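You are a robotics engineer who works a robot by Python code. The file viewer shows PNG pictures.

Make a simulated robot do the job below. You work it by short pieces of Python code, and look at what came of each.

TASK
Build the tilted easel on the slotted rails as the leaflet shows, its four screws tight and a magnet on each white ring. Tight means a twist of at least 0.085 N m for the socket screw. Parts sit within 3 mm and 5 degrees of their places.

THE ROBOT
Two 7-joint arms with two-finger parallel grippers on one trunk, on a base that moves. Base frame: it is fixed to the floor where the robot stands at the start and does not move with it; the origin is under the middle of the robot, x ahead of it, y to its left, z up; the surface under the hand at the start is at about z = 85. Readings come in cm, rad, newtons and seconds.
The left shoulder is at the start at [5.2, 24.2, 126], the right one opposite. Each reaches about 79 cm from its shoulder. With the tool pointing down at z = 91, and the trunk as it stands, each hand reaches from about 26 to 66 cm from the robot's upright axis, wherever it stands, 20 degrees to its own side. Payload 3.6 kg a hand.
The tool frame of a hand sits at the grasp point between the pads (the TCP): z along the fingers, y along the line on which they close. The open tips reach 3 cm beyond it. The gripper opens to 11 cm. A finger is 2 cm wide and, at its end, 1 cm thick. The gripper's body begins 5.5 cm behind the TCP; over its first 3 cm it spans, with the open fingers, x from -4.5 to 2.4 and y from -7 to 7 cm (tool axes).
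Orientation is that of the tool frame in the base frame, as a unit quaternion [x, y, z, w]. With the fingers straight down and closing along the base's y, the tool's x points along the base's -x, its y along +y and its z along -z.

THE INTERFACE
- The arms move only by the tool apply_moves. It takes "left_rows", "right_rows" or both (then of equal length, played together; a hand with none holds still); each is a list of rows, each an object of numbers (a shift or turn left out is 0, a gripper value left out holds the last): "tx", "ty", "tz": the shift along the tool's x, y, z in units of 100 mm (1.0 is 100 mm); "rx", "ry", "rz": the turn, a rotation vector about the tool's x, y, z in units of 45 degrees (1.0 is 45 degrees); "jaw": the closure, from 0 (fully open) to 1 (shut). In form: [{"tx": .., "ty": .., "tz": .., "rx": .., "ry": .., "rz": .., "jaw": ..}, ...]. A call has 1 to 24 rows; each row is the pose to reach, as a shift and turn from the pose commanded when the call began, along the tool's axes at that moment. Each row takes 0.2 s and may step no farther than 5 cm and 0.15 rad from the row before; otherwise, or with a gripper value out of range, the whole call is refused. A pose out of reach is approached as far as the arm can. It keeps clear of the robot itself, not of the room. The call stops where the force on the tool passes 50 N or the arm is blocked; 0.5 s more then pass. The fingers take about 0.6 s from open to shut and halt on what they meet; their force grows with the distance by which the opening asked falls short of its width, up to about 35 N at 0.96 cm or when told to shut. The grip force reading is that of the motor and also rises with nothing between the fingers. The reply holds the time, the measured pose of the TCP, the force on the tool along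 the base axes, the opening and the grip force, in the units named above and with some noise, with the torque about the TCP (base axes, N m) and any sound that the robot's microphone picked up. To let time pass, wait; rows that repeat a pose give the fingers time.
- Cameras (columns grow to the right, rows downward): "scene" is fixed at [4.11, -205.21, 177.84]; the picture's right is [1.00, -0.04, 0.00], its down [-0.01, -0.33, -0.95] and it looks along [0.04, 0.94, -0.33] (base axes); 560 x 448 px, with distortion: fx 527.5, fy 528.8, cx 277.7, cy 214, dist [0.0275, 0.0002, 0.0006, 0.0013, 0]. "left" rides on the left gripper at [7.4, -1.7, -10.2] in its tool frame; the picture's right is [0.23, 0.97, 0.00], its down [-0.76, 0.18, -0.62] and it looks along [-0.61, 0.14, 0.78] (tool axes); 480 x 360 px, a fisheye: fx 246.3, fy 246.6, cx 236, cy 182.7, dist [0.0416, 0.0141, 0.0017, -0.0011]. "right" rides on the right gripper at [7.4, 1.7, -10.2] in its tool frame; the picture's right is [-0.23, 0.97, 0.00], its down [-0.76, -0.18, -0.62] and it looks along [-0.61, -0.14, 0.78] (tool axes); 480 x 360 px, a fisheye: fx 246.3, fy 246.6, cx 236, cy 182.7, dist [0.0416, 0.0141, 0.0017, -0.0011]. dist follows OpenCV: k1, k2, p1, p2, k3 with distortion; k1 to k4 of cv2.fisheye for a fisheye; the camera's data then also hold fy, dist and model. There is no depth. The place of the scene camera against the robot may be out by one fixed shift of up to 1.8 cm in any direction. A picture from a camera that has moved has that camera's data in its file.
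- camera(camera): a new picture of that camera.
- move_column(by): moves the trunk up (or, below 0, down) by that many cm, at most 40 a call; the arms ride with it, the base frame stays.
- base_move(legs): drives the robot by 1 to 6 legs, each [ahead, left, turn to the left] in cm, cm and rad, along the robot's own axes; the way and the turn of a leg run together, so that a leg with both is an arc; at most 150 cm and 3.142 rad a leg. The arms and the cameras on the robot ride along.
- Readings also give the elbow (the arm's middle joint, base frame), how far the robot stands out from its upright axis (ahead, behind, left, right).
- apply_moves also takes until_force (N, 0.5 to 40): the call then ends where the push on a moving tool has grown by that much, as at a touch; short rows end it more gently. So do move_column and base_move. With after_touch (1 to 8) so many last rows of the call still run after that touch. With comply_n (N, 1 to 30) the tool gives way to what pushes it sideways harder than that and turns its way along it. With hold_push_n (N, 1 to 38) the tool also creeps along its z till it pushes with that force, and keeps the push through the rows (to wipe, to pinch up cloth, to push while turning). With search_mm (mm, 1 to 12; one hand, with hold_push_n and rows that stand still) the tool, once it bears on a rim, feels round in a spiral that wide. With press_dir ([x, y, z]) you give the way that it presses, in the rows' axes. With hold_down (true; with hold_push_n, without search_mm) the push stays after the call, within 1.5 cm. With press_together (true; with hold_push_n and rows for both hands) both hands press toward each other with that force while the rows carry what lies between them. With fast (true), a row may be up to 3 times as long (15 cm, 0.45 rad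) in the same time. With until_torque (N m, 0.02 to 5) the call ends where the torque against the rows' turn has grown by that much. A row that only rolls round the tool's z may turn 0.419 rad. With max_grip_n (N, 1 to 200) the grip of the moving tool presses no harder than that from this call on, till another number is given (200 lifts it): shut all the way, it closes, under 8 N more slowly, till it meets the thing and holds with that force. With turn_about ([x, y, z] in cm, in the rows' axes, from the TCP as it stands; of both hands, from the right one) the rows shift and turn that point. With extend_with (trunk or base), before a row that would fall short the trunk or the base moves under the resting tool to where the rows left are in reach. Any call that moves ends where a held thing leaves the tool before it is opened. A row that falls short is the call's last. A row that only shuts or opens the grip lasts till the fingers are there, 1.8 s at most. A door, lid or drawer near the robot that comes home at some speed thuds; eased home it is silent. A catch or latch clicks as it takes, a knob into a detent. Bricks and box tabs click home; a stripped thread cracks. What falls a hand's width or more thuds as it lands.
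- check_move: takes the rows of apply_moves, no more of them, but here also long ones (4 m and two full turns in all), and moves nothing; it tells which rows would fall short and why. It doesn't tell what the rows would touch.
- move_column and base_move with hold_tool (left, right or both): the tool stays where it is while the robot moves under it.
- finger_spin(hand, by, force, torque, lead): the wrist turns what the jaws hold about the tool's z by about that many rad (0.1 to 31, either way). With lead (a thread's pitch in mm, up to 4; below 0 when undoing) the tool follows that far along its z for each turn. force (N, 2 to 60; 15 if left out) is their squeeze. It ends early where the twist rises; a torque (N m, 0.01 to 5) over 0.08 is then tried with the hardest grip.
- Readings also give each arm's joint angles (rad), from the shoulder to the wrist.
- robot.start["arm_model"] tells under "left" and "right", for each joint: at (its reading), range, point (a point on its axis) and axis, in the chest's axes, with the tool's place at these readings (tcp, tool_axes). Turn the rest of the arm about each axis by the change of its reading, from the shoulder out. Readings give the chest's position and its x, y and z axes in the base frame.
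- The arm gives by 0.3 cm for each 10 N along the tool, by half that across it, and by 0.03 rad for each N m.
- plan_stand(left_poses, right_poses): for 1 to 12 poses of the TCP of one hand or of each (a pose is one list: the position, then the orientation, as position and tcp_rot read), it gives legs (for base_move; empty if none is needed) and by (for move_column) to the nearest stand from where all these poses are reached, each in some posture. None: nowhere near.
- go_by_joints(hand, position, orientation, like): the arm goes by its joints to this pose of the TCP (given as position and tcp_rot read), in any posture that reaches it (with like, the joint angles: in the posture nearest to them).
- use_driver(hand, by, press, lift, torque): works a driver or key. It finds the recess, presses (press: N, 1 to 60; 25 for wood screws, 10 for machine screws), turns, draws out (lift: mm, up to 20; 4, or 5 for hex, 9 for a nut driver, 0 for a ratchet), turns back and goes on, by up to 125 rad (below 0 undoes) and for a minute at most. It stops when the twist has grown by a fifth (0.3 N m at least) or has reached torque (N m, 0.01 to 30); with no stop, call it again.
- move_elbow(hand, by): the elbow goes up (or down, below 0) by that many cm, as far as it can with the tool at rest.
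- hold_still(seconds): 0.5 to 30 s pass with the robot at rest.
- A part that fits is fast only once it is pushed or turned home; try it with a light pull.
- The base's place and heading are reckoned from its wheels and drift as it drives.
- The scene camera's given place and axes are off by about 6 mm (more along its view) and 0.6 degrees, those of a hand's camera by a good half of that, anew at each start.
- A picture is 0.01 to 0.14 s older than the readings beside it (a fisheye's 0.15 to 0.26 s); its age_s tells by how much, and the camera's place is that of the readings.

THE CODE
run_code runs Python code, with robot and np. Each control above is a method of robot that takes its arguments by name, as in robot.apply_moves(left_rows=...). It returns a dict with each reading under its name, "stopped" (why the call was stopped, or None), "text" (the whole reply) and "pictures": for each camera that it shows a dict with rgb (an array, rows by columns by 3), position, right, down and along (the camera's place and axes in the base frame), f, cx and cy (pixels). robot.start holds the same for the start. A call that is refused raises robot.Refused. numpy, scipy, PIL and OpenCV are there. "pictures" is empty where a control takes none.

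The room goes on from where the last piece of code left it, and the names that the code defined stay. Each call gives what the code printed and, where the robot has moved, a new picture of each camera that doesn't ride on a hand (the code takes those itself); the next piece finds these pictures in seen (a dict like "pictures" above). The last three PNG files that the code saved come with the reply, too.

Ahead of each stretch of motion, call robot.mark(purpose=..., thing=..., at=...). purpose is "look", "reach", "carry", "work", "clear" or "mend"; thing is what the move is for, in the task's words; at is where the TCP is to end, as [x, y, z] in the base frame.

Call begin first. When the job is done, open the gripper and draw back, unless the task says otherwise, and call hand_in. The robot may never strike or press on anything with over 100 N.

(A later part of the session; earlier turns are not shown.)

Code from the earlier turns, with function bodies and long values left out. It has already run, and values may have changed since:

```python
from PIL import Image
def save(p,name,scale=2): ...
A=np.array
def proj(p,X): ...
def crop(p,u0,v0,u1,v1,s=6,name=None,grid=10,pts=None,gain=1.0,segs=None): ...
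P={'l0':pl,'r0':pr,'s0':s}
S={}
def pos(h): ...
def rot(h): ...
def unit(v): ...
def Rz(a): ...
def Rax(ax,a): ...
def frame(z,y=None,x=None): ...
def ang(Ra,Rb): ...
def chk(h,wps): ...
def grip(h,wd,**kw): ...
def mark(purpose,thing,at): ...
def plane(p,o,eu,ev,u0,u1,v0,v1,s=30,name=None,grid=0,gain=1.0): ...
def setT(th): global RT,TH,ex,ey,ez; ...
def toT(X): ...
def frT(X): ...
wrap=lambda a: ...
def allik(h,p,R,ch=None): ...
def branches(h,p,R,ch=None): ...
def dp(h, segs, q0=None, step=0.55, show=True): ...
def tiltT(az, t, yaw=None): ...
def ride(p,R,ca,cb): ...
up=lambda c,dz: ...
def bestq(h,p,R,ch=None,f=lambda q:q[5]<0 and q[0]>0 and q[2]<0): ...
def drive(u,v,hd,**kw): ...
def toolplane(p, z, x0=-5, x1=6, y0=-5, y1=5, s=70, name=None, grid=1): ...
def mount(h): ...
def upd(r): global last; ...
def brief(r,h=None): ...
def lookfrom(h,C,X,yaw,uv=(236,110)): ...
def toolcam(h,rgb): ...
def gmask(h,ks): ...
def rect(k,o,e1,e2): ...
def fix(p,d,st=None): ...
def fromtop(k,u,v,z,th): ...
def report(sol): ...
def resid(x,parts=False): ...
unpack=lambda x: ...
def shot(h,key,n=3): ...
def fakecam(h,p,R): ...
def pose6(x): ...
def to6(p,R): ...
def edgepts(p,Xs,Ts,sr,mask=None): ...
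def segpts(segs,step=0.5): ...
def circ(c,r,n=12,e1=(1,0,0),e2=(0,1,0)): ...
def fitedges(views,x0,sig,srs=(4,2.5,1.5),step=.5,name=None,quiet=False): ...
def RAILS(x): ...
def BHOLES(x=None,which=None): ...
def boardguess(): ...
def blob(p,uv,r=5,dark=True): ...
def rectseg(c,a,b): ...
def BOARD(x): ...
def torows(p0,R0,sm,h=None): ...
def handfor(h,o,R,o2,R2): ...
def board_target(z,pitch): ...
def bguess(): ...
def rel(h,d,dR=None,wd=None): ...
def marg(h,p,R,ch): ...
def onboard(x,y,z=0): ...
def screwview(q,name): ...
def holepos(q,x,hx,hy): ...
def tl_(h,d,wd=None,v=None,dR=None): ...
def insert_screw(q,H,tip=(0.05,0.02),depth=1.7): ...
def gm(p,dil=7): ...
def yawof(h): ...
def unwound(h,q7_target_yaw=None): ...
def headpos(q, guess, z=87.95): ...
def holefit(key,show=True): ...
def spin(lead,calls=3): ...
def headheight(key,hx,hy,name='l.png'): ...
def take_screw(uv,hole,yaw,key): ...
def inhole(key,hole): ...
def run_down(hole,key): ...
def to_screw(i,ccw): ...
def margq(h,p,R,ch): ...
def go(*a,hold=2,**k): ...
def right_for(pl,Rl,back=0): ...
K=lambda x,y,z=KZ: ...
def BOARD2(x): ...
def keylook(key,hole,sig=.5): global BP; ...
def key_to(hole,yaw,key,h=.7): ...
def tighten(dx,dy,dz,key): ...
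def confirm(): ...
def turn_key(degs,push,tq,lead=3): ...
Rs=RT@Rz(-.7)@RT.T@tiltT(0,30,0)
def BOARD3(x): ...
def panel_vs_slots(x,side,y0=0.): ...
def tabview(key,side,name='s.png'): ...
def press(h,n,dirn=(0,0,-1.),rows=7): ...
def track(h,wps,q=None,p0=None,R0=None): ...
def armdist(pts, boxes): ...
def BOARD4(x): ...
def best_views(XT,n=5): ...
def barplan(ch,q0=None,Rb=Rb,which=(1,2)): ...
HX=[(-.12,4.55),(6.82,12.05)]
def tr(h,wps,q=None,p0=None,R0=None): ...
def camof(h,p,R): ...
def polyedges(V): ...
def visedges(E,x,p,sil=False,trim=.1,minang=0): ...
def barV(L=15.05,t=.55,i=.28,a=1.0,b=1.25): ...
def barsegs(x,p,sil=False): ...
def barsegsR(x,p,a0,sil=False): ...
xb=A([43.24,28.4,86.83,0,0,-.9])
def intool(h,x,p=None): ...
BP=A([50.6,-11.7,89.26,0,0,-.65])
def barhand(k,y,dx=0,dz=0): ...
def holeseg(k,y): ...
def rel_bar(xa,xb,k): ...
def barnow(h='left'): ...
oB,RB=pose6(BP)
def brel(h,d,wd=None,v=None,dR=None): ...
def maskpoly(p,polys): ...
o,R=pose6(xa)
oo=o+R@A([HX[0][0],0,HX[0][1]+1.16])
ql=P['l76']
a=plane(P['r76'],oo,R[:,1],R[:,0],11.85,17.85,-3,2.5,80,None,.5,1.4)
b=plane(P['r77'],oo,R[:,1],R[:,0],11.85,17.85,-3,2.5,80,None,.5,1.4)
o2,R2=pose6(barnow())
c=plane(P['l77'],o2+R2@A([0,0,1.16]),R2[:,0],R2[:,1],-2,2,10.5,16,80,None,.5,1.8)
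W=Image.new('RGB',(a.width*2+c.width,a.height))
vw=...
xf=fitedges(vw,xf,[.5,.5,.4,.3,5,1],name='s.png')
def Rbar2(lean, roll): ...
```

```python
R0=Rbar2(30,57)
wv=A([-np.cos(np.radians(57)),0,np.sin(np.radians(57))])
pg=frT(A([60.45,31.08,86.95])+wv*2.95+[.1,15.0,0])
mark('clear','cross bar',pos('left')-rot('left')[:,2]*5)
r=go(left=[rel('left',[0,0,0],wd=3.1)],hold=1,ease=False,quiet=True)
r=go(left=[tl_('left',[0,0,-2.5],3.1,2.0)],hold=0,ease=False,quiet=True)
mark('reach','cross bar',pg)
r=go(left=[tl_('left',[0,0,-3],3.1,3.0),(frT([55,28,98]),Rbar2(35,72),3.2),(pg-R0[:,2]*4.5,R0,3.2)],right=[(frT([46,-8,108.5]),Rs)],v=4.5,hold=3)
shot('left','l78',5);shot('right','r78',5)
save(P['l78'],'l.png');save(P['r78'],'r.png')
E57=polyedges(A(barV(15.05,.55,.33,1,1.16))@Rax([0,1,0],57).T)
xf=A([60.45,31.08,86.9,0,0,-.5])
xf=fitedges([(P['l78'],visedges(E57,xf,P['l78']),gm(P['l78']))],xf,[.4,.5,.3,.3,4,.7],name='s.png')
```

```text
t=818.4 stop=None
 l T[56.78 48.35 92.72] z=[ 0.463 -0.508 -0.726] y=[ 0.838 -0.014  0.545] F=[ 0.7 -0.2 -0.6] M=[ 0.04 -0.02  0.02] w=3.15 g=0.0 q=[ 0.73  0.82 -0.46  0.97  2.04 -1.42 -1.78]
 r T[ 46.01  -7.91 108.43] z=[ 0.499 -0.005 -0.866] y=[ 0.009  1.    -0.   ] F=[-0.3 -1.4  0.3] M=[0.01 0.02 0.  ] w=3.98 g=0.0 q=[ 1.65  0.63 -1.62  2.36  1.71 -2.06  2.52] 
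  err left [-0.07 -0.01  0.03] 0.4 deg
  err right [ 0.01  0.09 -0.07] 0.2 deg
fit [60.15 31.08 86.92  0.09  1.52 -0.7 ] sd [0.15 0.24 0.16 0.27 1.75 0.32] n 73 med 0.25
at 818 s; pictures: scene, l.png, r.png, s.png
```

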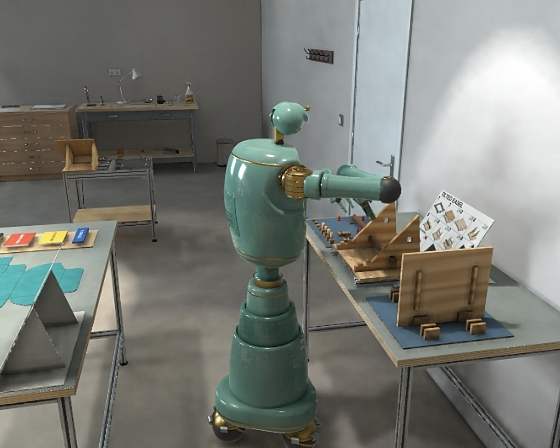

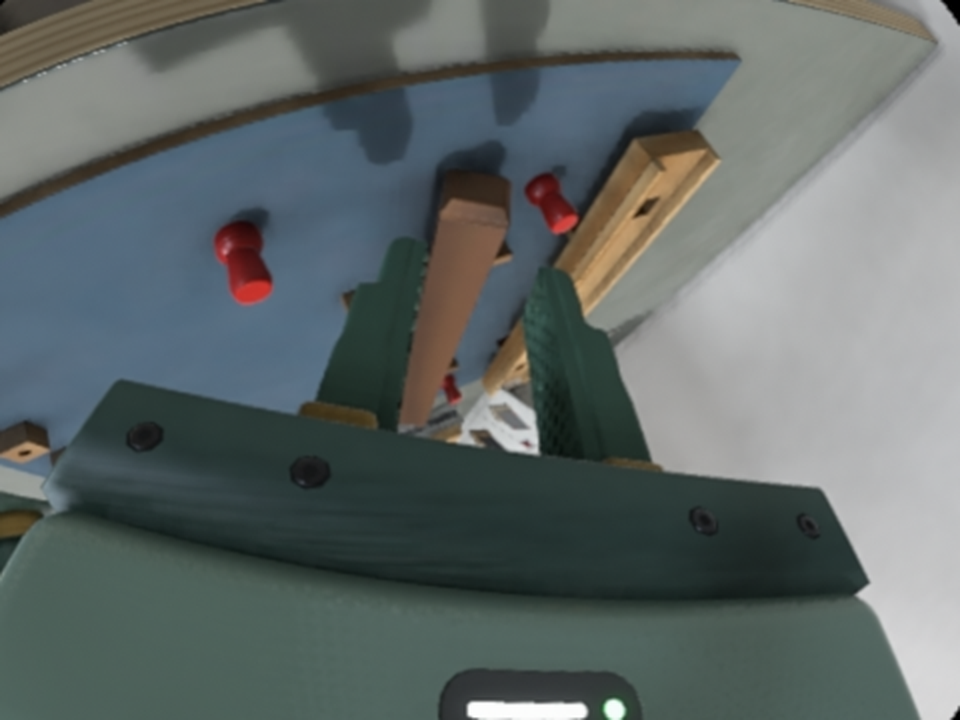

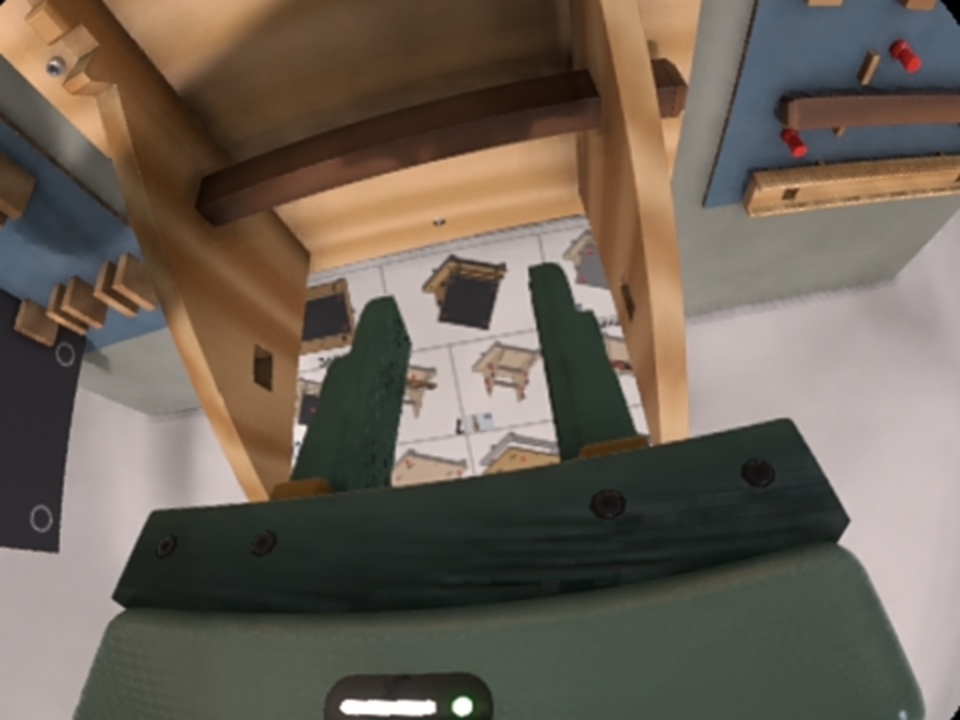

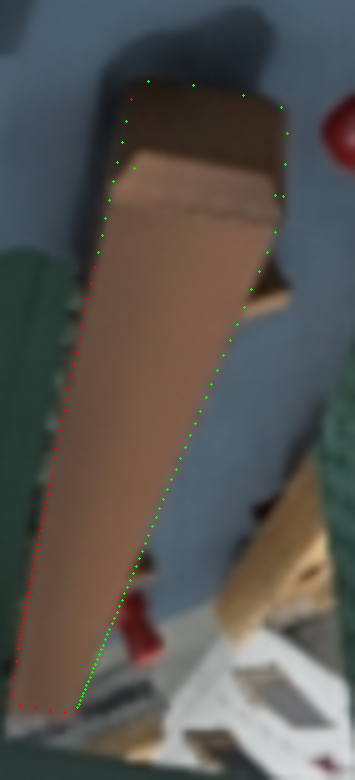

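```python
def visedges(E,x,p,sil=False,trim=.1,thr=.6):
    o,R=pose6(x);c=R.T@(A(p['position'])-o);out=[]
    for a,b,e1,e2 in E:
        m=(a+b)/2;d=unit(c-m);f1,f2=e1[:3]@d,e2[:3]@d
        if max(f1,f2)<=0.0: continue
        if min(f1,f2)>0 and (sil or e1[:3]@e2[:3]>thr or min(f1,f2)<.12): continue
        L=np.linalg.norm(b-a);t=min(trim/L,.2);n=4 if L<3 else 1
        for k in range(n): out.append((a+(b-a)*(t+(1-2*t)*k/n),a+(b-a)*(t+(1-2*t)*(k+1)/n)))
    return out
xf=fitedges([(P['l78'],visedges(E57,xf,P['l78']),gm(P['l78'],3))],xf,[.4,.5,.3,.3,4,.7],srs=(2,1.5))
of,Rf=pose6(xf);Rf=Rf@Rax([0,1,0],57)   # bar frame: z hole axis, -x is the upper wide face
ax=Rf[:,1];n_=Rf[:,2];w_=-Rf[:,0]
Rg=frame(-w_*np.cos(np.radians(30))-ax*.5,y=n_)
pg=of+ax*15.02+w_*2.95
print(toT(pg),np.degrees(ang(Rg,rot('left'))))
r=go(left=[(pg-Rg[:,2]*1.2,Rg,2.95,1.2),(pg,Rg,2.95,.4)],until_force=3,hold=3,ease=False)
print(S.get('left_mean force'))
shot('left','l79',5)
xf2=fitedges([(P['l79'],visedges(E57,xf,P['l79']),gm(P['l79'],3))],xf,[.3,.4,.3,.3,3,.5],name='s.png')
o_,R_=intool('left',xf2,P['l79']);R_=R_@Rax([0,1,0],57);print(np.round(o_+R_[:,1]*15.05,2),np.round(R_,3))
save(P['l79'],'l.png')
```

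```text
fit [59.93 31.44 87.14  0.12  0.39 -0.76] sd [0.12 0.17 0.13 0.26 1.19 0.28] n 105 med 0.27
[58.536 46.477 89.655] 0.469248728181258
t=820.9 stop=None
 l T[58.61 46.54 89.7 ] z=[ 0.462 -0.503 -0.73 ] y=[ 0.843 -0.006  0.538] F=[-1.   0.3  0.5] M=[-0.01  0.02  0.02] w=2.94 g=0.0 q=[ 0.78  0.72 -0.48  0.83  1.97 -1.37 -1.84] 
  err left [0.08 0.06 0.05] 0.4 deg
[-0.03, 0.11, 0.17]
fit [59.84 31.65 87.32  0.21  0.64 -0.65] sd [0.12 0.14 0.08 0.24 1.08 0.33] n 69 med 0.24
[ 1.51 -0.08  2.27] [[ 0.5    0.866 -0.003]
 [-0.003  0.006  1.   ]
 [ 0.866 -0.5    0.005]]
at 821 s; pictures: scene, s.png, l.png
```

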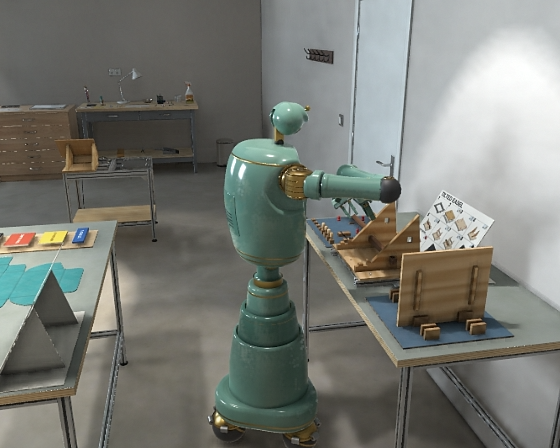

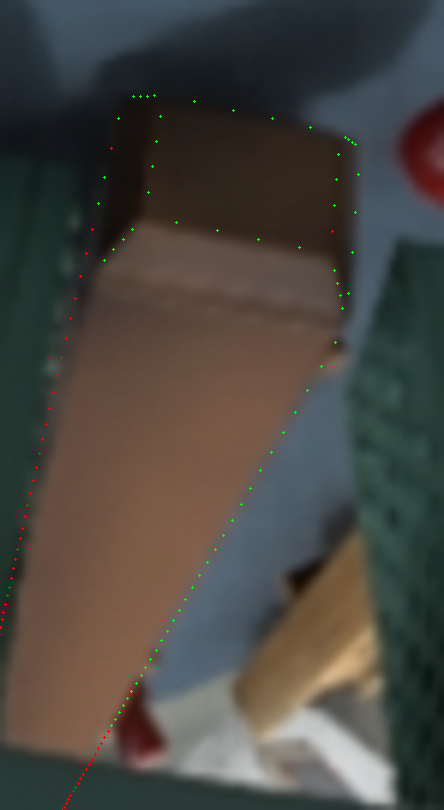

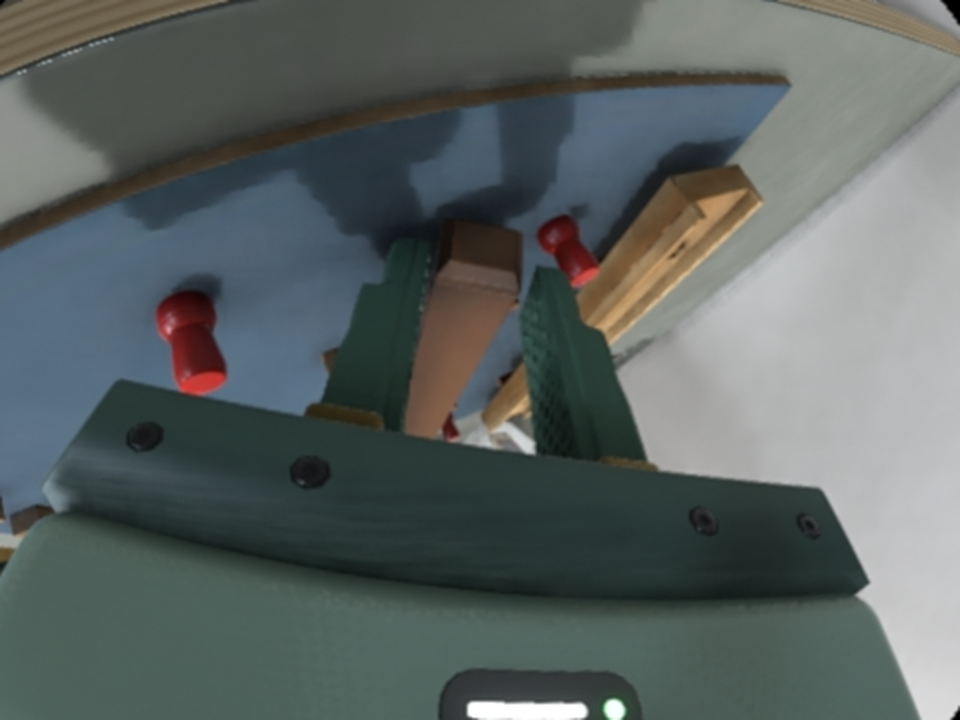

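```python
def resid(p,sg,x,m):
    o,R=pose6(x);X=o+A([(A(a)+A(b))/2 for a,b in sg])@R.T;T=A([unit(A(b)-A(a)) for a,b in sg])@R.T
    e=edgepts(p,X,T,1.5,m);r=((proj(p,X)-e[0])*e[1]).sum(1)[e[2]];return np.sqrt(np.mean(np.minimum(r**2,1)))
res=[]
for b in (1.15,1.2,1.25):
  for i in (.25,.3,.35):
    for t in (.5,.6):
        E=polyedges(barV(15.05,t,i,1,b));p=P['l71'];m=gm(p,3);sg=visedges(E,xb,p)
        x=fitedges([(p,sg,m)],xb,[.3,.5,.2,.2,.5,.5],quiet=True,srs=(3,1.5),step=2)
        E2=polyedges(A(barV(15.05,t,i,1,b))@Rax([0,1,0],57).T);p2=P['l79'];m2=gm(p2,3);sg2=visedges(E2,xf,p2)
        x2=fitedges([(p2,sg2,m2)],xf,[.3,.5,.3,.3,3,.5],quiet=True,srs=(3,1.5),step=2)
        print(b,i,t,'%.2f %.2f'%(resid(p,sg,x,m),resid(p2,sg2,x2,m2)),np.round(x[:3],2),np.round(x2,2))
```

```text
1.15 0.25 0.5 0.40 0.54 [43.21 28.65 86.83] [59.92 31.45 87.28  0.03  0.3  -0.66]
1.15 0.25 0.6 0.40 0.55 [43.21 28.63 86.83] [59.88 31.58 87.31  0.1   0.22 -0.66]
1.15 0.3 0.5 0.50 0.51 [43.23 28.23 86.77] [59.8  31.7  87.37  0.2   0.43 -0.64]
1.15 0.3 0.6 0.54 0.58 [43.22 28.32 86.79] [59.77 31.77 87.39  0.23  0.17 -0.63]
1.15 0.35 0.5 0.73 0.65 [43.2  28.64 86.82] [59.77 31.76 87.37  0.23  1.29 -0.66]
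1.15 0.35 0.6 0.59 0.67 [43.2  28.47 86.83] [59.82 31.73 87.34  0.21  0.12 -0.69]
1.2 0.25 0.5 0.68 0.59 [43.24 28.26 86.7 ] [60.   31.2  87.14  0.09  1.13 -0.9 ]
1.2 0.25 0.6 0.61 0.62 [43.24 28.27 86.71] [59.98 31.28 87.17  0.12  0.86 -0.86]
1.2 0.3 0.5 0.50 0.47 [43.23 28.25 86.72] [59.92 31.41 87.22  0.2   1.29 -0.7 ]
1.2 0.3 0.6 0.59 0.54 [43.23 28.31 86.74] [59.88 31.49 87.26  0.22  0.67 -0.72]
1.2 0.35 0.5 0.60 0.59 [43.2  28.5  86.77] [59.84 31.58 87.27  0.22  2.13 -0.65]
1.2 0.35 0.6 0.55 0.64 [43.21 28.51 86.78] [59.85 31.63 87.28  0.22  1.57 -0.64]
1.25 0.25 0.5 0.62 0.60 [43.25 28.   86.64] [60.08 30.94 86.99  0.18  1.43 -1.13]
1.25 0.25 0.6 0.66 0.59 [43.25 28.04 86.63] [60.06 31.02 87.03  0.16  1.64 -1.07]
1.25 0.3 0.5 0.41 0.59 [43.25 28.05 86.64] [59.92 31.33 87.19  0.27  0.93 -0.98]
1.25 0.3 0.6 0.43 0.64 [43.25 28.18 86.66] [59.97 31.2  87.13  0.23  1.33 -0.95]
1.25 0.35 0.5 0.52 0.65 [43.23 28.33 86.72] [59.98 31.22 87.09  0.2   3.07 -0.86]
1.25 0.35 0.6 0.48 0.65 [43.23 28.35 86.72] [59.97 31.29 87.11  0.21  2.9  -0.85]
at 821 s; pictures: none, as the robot has not moved
```

```python
r=go(left=[(pos('left')-w_*.22-n_*.04,rot('left'),2.95)],v=.2,until_force=2,ease=False,hold=0)
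r=grip('left',0)
shot('left','l80',4)
mark('carry','cross bar',frT([54.7,3.4,101.3]))
r=go(left=[(pos('left')+w_*1.2+[0,0,.3],rot('left'),None,.8),(pos('left')+w_*2+[0,0,3],rot('left'),None,2)],ease=False,hold=3,until_force=8)
print(S['left_mean force'],S['left_torque'])
shot('left','l81',4);shot('right','r81',4)
W=Image.new('RGB',(1200,780));W.paste(crop(P['l80'],190,100,290,230,6,gain=1.5),(0,0));W.paste(crop(P['l81'],190,100,290,230,6,gain=1.5),(600,0));W.save('l.png');save(P['r81'],'r.png')
```

```text
t=822.1 stop=stopped in row 2 (left hand): the force on the tool changed by as much as was asked; the commanded pose now lies on the row's line, as far along as the tool got
 l T[58.68 46.55 89.5 ] z=[ 0.461 -0.503 -0.731] y=[ 0.844 -0.007  0.537] F=[-1.6  0.3  1.5] M=[ 0.03  0.06 -0.04] w=2.94 g=0.2 q=[ 0.78  0.71 -0.48  0.82  1.97 -1.37 -1.85] stopped in row 2 (left hand): the force on the tool changed by as much as was asked; the commanded pose now lies on the row's line, as far along as the tool got
  err left [-0.02  0.01  0.01] 0.1 deg
t=822.6 stop=None
 l T[58.72 46.56 89.52] z=[ 0.46  -0.503 -0.732] y=[ 0.844 -0.008  0.536] F=[-0.3  0.4  0.7] M=[ 0.06  0.02 -0.02] w=2.37 g=35.0 q=[ 0.79  0.71 -0.48  0.82  1.97 -1.37 -1.85] 
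t=825.3 stop=None
 l T[57.53 46.54 94.13] z=[ 0.461 -0.499 -0.734] y=[ 0.844 -0.009  0.536] F=[-0.8  0.1 -0.8] M=[0.14 0.01 0.02] w=2.37 g=35.4 q=[ 0.74  0.83 -0.48  1.06  2.   -1.4  -1.67] 
  err left [-0.11 -0.03 -0.08] 0.3 deg
[0.18, 0.01, -0.81] [0.14, 0.03, 0.02]
at 825 s; pictures: scene, l.png, r.png
```

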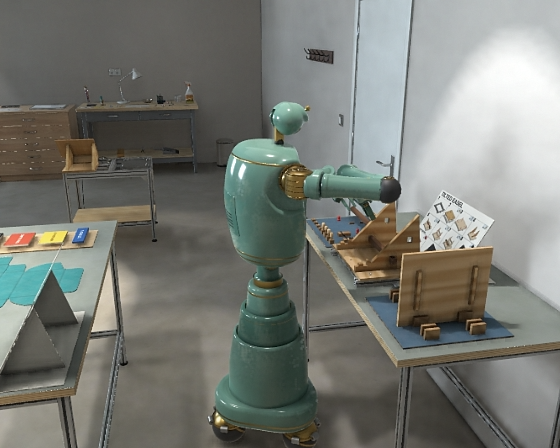

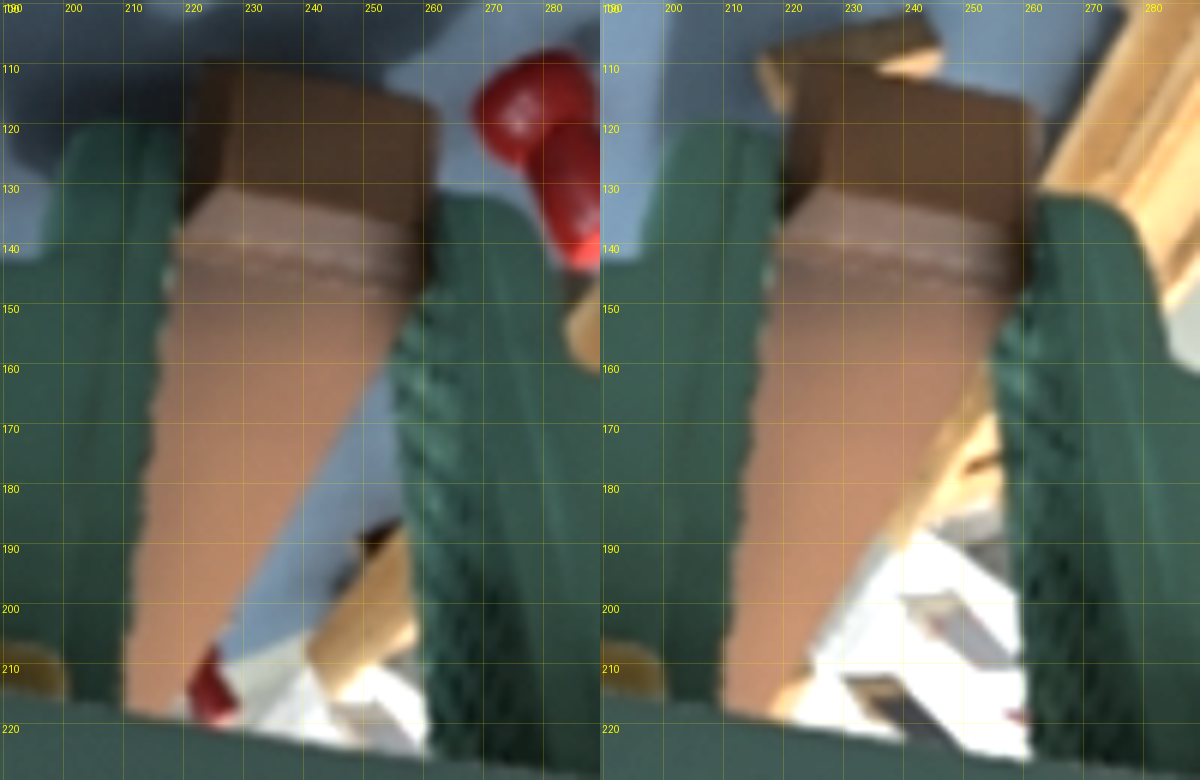

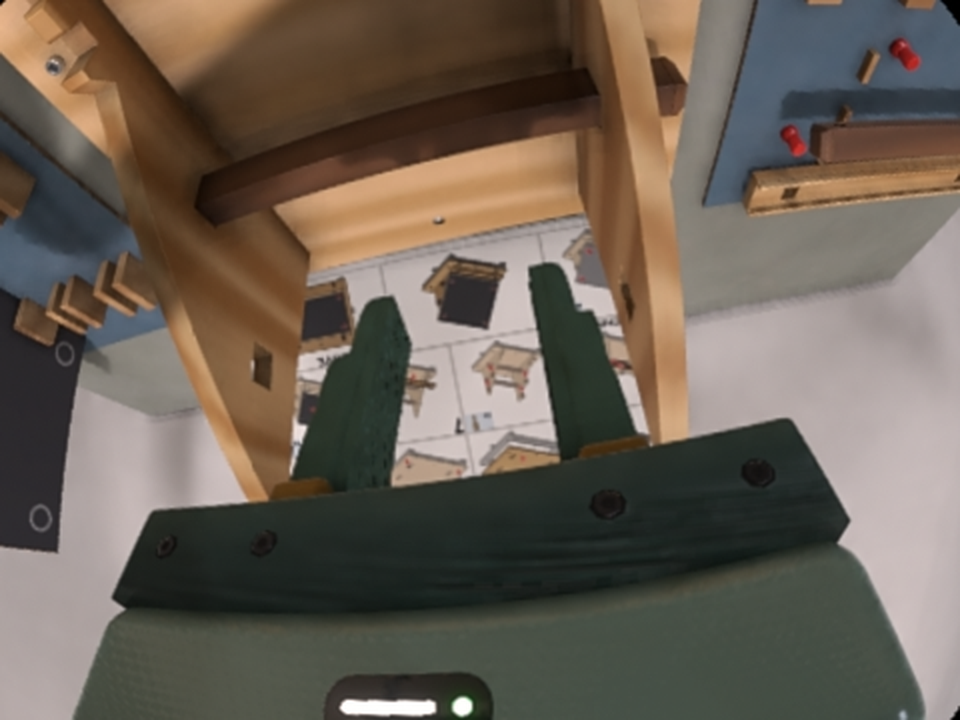

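```python
p=P['l81'];Rin=A([[.5,.866,0],[0,0,1],[.866,-.5,0]]);oin=A([1.3,0,2.35])-Rin[:,1]*15.05
xx=to6(p['tp']+p['tR']@oin,p['tR']@Rin@Rax([0,1,0],-57))
E57=polyedges(A(barV(15.05,.55,.3,.98,1.18))@Rax([0,1,0],57).T)
x2=fitedges([(p,visedges(E57,xx,p),gm(p,3))],xx,[.2,.3,.2,.15,.3,.15],srs=(3,1.5))
o_,R_=intool('left',x2,p);R_=R_@Rax([0,1,0],57);print(np.round(o_+R_[:,1]*15.05,2),np.round(R_,3))
ax=R_[:,1].copy();ax[1]=0;ax=unit(ax);bR=np.c_[np.cross(ax,[0,1,0]),ax,[0,1,0]]
tail=o_+R_[:,1]*15.05;tail[1]=0;bo=tail-ax*15.05
p_,R_=barhand(1,28.65)
print(toT(p_),np.round(RT.T@R_,2))
chk('left',[(frT([55.5,41,99.5]),Rbar2(30,22)),(p_,R_),barhand(1,0)])
r=go(left=[(frT([55.5,41,99.5]),Rbar2(30,22)),(p_,R_)],v=3.2,w=.1,hold=3)
shot('left','l82',5);shot('right','r82',5)
save(P['r82'],'r.png');save(P['l82'],'l.png')
```

```text
fit [58.79 31.82 91.95  0.24  0.56 -0.35] sd [0.07 0.11 0.06 0.13 0.29 0.14] n 58 med 0.41
[1.53 0.   2.01] [[ 0.5    0.866  0.002]
 [-0.    -0.002  1.   ]
 [ 0.866 -0.5   -0.001]]
[ 55.406  31.624 101.31 ] [[ 0.51  0.    0.86]
 [ 0.86  0.   -0.51]
 [ 0.    1.    0.  ]]
left 7 rows: every row is in reach
t=828.4 stop=None
 l T[ 55.13  31.83 101.34] z=[ 0.861 -0.508  0.002] y=[-0.003  0.     1.   ] F=[ 0.1  0.8 -0.9] M=[ 0.11  0.01 -0.03] w=2.37 g=35.1 q=[ 0.12  0.45  0.02  1.73  1.95 -0.71 -2.64] 
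  err left [-0.27  0.21  0.03] 0.2 deg
at 828 s; pictures: scene, r.png, l.png
```

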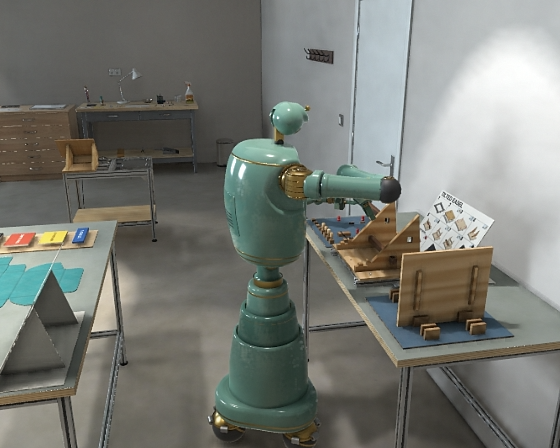

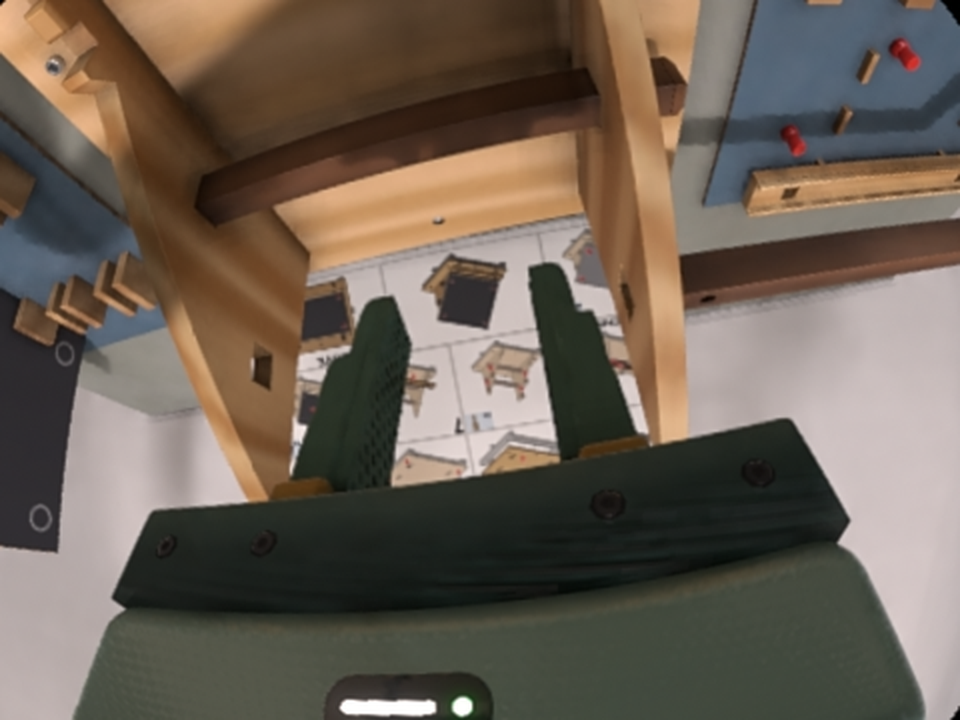

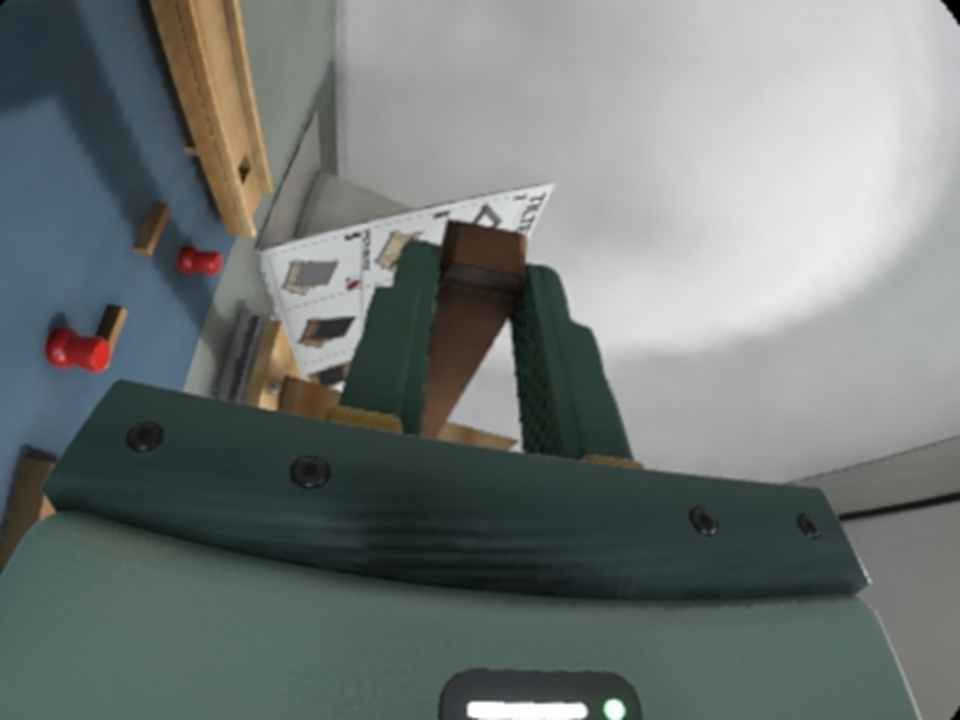

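```python
q=P['r82']
ASM_R3=holeseg(1,-10.75)+holeseg(1,10.75)+[([-5,18,0],[2,18,0]),([15,-9,0],[15,9,0]),([7,10.75,0],[11.5,10.75,0])]+circ([12.5,0,0],.43,8)+circ([-10,-15.5,.6],.5,8)
lowbar=[([HX[0][0]+a,-10.3,HX[0][1]+b],[HX[0][0]+a,10.3,HX[0][1]+b]) for a,b in((-1,-1.16),(-1,1.16),(1,1.16))]
xa=fitedges([(q,ASM_R3+lowbar,gm(q))],BP,[.3,.3,.3,.4,.4,.4],name='s.png')
x0=barnow();rel_bar(BP,x0,1)
m=maskpoly(q,[[[250,0],[345,0],[345,240],[250,240]]])
BE=polyedges(barV(15.05,.55,.3,1.0,1.16))
xq=fitedges([(q,barsegs(x0,q),m)],x0,[.3,.4,.3,.4,.4,.4],name='r.png')
rel_bar(xa,xq,1)
```

```text
fit [ 50.71 -11.69  89.18   0.02   0.2   -0.61] sd [0.04 0.03 0.04 0.17 0.1  0.17] n 218 med 0.14
tip (dx,y,dz) [-0.22 13.76  0.04] tail [-0.27 43.96  0.04] roll -0.1
fit [ 57.84  17.14 101.39   0.37  -0.04  -0.71] sd [0.16 0.13 0.08 0.2  0.36 0.35] n 120 med 0.15
tip (dx,y,dz) [-0.06 13.81  0.08] tail [-0.01 44.01  0.26] roll -0.2
at 828 s; pictures: s.png, r.png
```

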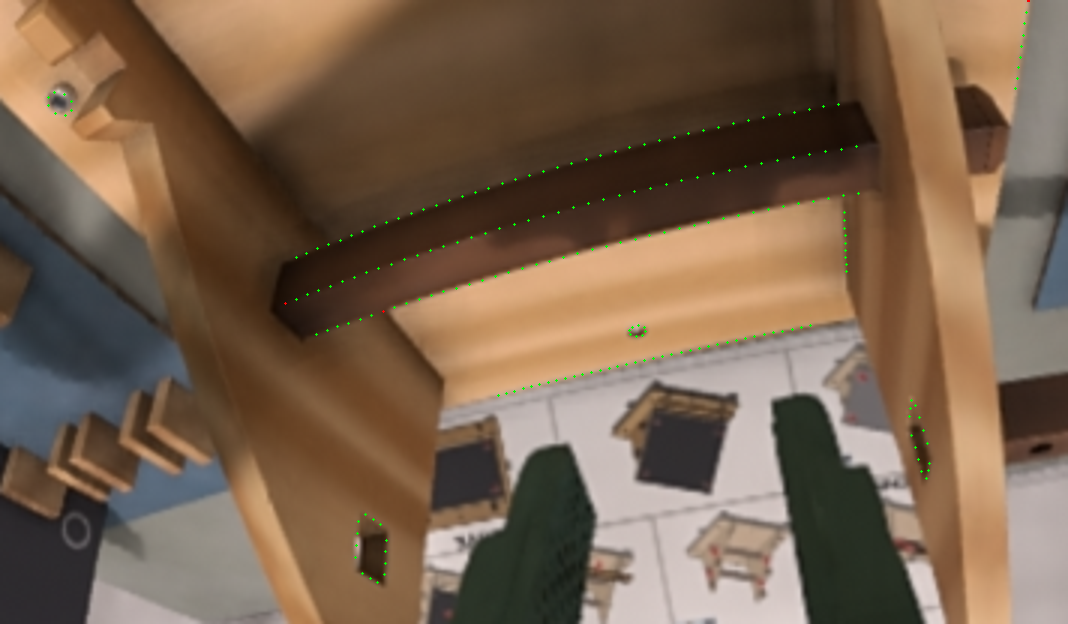

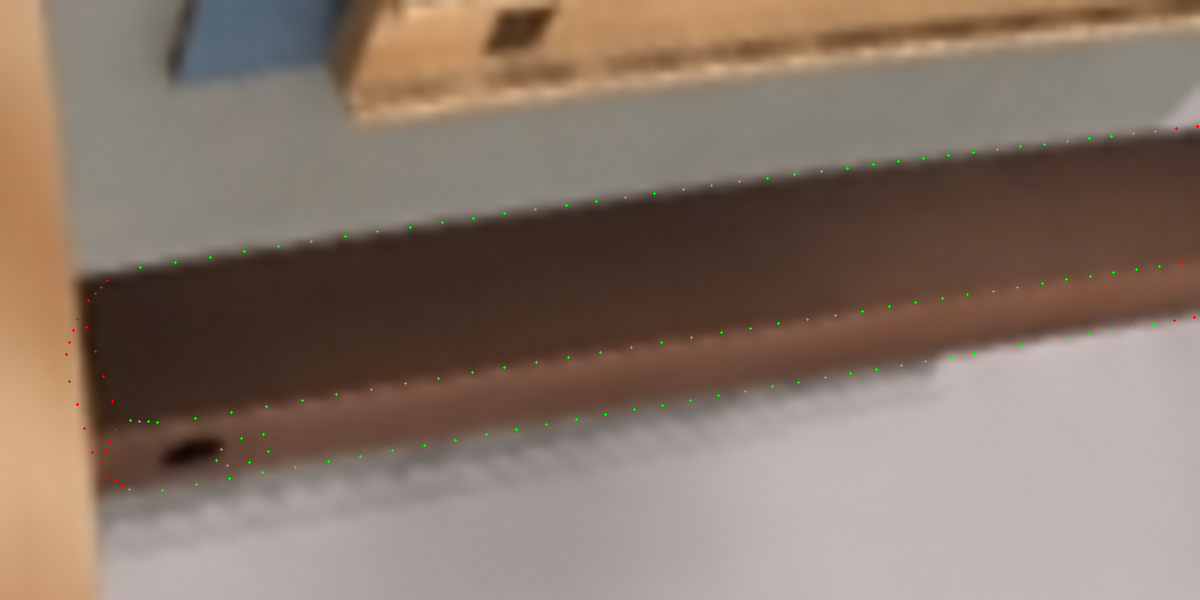

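```python
x1=xq.copy();x1[1]-=.7
xq=fitedges([(q,barsegs(x1,q),m)],x1,[.3,.4,.3,.4,.4,.4],srs=(2,1.5),name='r.png')
d=rel_bar(xa,xq,1)
```

```text
fit [ 58.    16.44 101.3    0.47   0.06  -0.72] sd [0.16 0.11 0.08 0.2  0.36 0.35] n 119 med 0.09
tip (dx,y,dz) [ 0.1  13.11 -0.04] tail [ 0.15 43.31  0.2 ] roll -0.1
at 828 s; pictures: r.png
```

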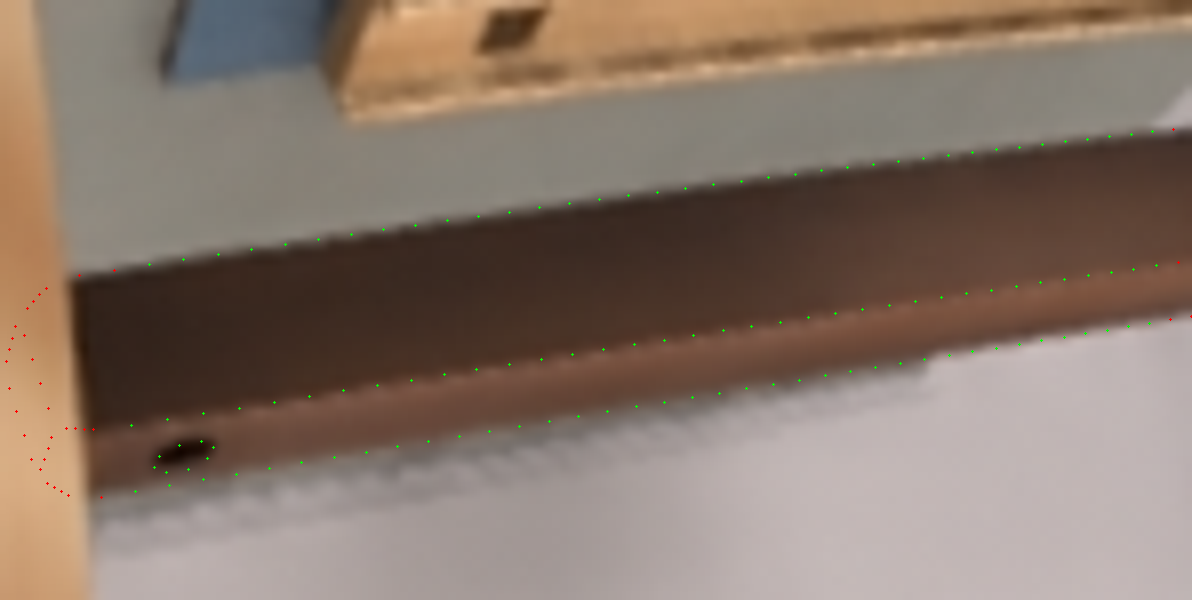

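```python
dR=RB@Rax([1,0,0],-.3)@RB.T
r=go(left=[brel('left',[-.04,-.4,-.12],dR=dR),brel('left',[-.04,-3.5,-.12],dR=dR)],v=.45,until_force=3.5,ease=False,hold=0)
if not r['stopped']:
    r=go(left=[brel('left',[0,-19.0,0])],v=1.0,until_force=5,ease=False,hold=2)
print(S['left_mean force'] if 'left_mean force' in S else '',S['left_torque'],toT(A(S['left_elbow'])))
shot('right','r83',5);save(P['r83'],'r.png')
```

```text
t=830.5 stop=None
 l T[ 55.31  28.24 101.28] z=[ 0.863 -0.505  0.008] y=[-0.005  0.007  1.   ] F=[ 0.   3.6 -0.9] M=[ 0.06 -0.05  0.09] w=2.37 g=35.4 q=[ 0.11  0.41 -0.04  1.78  1.81 -0.63 -2.59] 
  err left [ 0.25 -0.09  0.06] 0.3 deg
t=831.6 stop=stopped in row 2 (left hand): the force on the tool changed by as much as was asked; the commanded pose now lies on the row's line, as far along as the tool got
 l T[ 55.37  28.06 101.36] z=[ 0.864 -0.503  0.004] y=[-0.001  0.007  1.   ] F=[ 1.3  3.1 -0.2] M=[ 0.13 -0.02  0.15] w=2.37 g=35.1 q=[ 0.11  0.41 -0.05  1.79  1.79 -0.62 -2.57] stopped in row 2 (left hand): the force on the tool changed by as much as was asked; the commanded pose now lies on the row's line, as far along as the tool got
  err left [ 0.27 18.81  0.09] 0.2 deg
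[0.25, -0.21, -0.61] [0.13, 0.0, 0.15] [10.09  37.817 97.73 ]
at 832 s; pictures: scene, r.png
```

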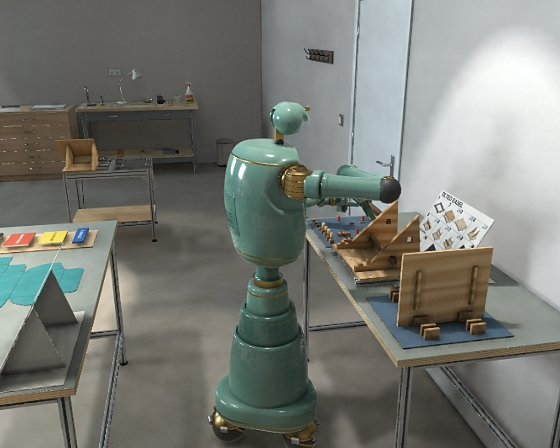

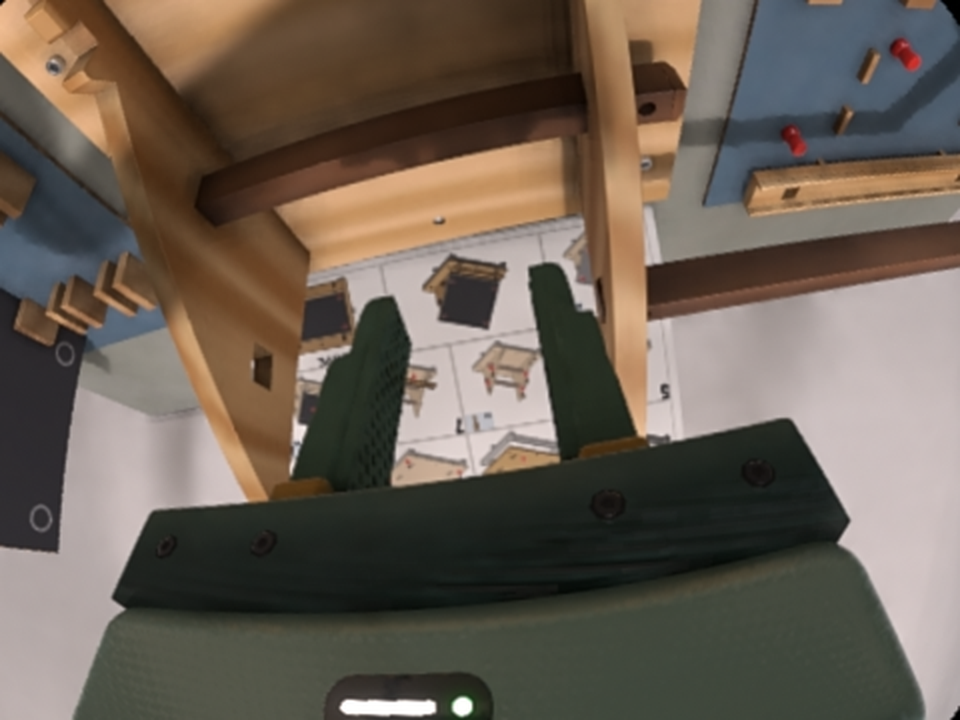

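```python
q=P['r83'];oa,Ra=pose6(xa)
def panelsegs(y0,tilt=0,piv=None):
    # slope edges and upper hole of a panel, in board axes; tilt>0 leans toward -y
    s=[([x0_,y0+dy,x0_+11.65],[x1_,y0+dy,x1_+11.65]) for dy in(-.75,.75) for x0_,x1_ in((-5,7),)]
    return s
ims=[crop(P[k],270,20,370,225,4,grid=10,gain=1.3) for k in('r82','r83')]
W=Image.new('RGB',(800,820));W.paste(ims[0],(0,0));W.paste(ims[1],(400,0));W.save('r.png')
# rectify on the slope plane
def slopeview(k,name=None,y0=5,y1=17):
    e=unit(Ra@A([1,0,1.]));return plane(P[k],oa+Ra@A([0,0,11.6]),Ra[:,1],e,y0,y1,-10,13,36,name,1,1.2)
a,b=slopeview('r82'),slopeview('r83');W=Image.new('RGB',(a.width*2,a.height));W.paste(a,(0,0));W.paste(b,(a.width,0));W.save('s.png')
shot('left','l83',4);save(P['l83'],'l.png')
r=upd(robot.hold_still(seconds=.5));print(S['left_mean force'],S['left_wrist_force'],S['left_torque'])
```

```text
[-0.55, 3.67, -0.1] [-1.1, 3.7, -0.4] [0.07, -0.04, 0.08]
at 832 s; pictures: scene, r.png, s.png, l.png
```

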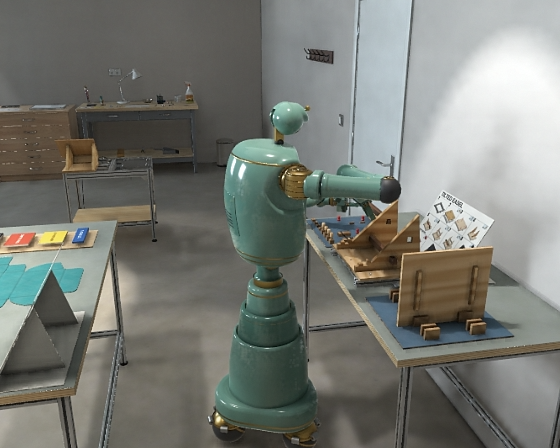

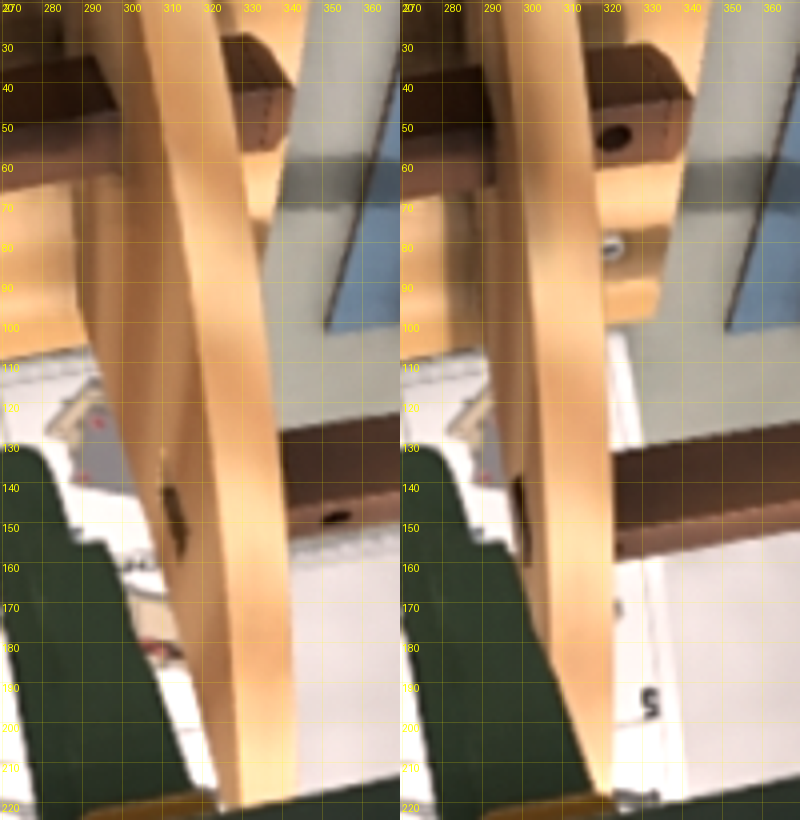

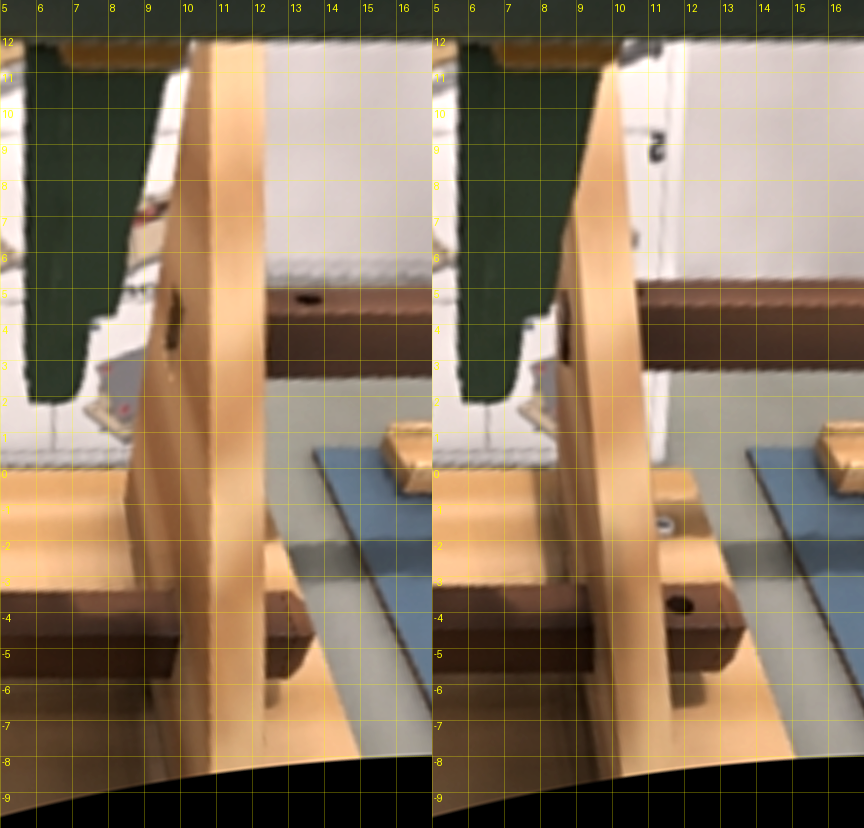

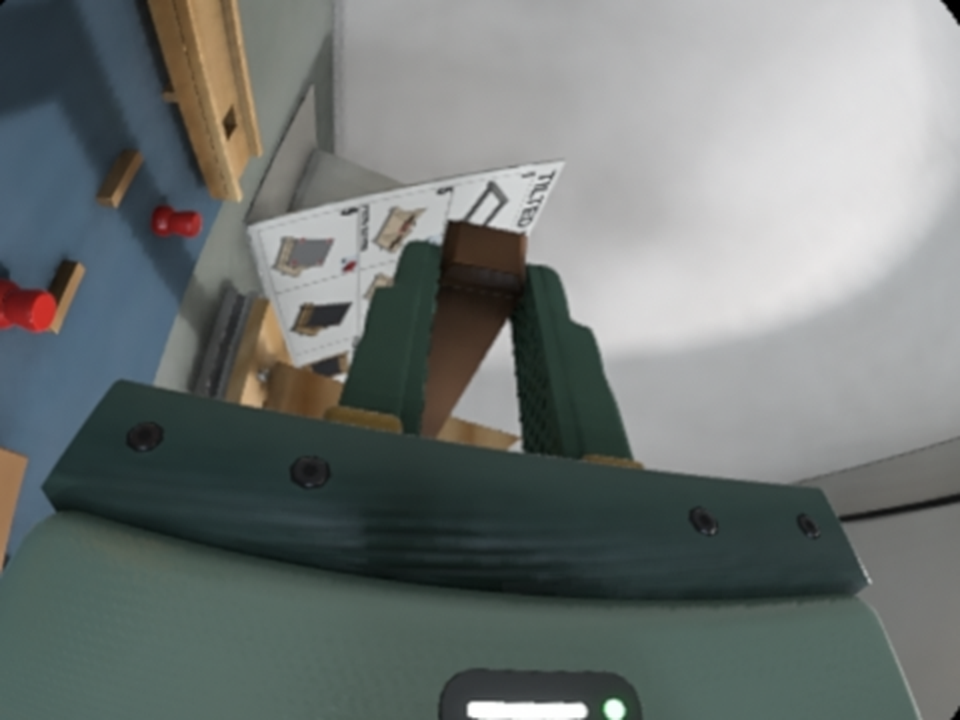

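```python
Rh=RT@Rz(-.6)@RT.T@tiltT(0,20,0)
pgr=frT([58.4,-.25,108.4])
chk('right',[(frT([52,-3,112.5]),Rh),(frT([55,-.25,112.3]),Rh),(pgr,Rh)])
mark('mend','side panel',pgr)
r=go(left=[brel('left',[0,1.45,-.05])],right=[(frT([51,-3.5,112.3]),Rh,4.2),(frT([54.6,-.3,112.5]),Rh,4.2)],v=2.2,hold=4)
print(S['left_mean force'],S['left_torque'])
shot('right','r84',5);save(P['r84'],'r.png');slopeview('r84','s.png')
```

```text
right 3 rows: every row is in reach
t=834.5 stop=None
 l T[ 55.4   29.21 101.18] z=[ 0.862 -0.507  0.003] y=[0.    0.005 1.   ] F=[-0.1 -0.7 -0.7] M=[0.05 0.01 0.03] w=2.37 g=35.5 q=[ 0.11  0.42 -0.02  1.77  1.85 -0.65 -2.6 ]
 r T[ 54.47  -0.48 112.49] z=[ 0.346 -0.005 -0.938] y=[ 0.012  1.    -0.001] F=[ 0.4  0.7 -0.1] M=[ 0.    0.   -0.01] w=4.18 g=0.1 q=[ 1.7   0.37 -1.5   1.78  1.93 -1.99  2.15] 
  err left [ 0.02 -0.31 -0.11] 0.3 deg
  err right [-0.13 -0.18 -0.01] 0.3 deg
[0.02, -0.04, -0.88] [0.05, 0.02, 0.03]
at 835 s; pictures: scene, r.png, s.png
```

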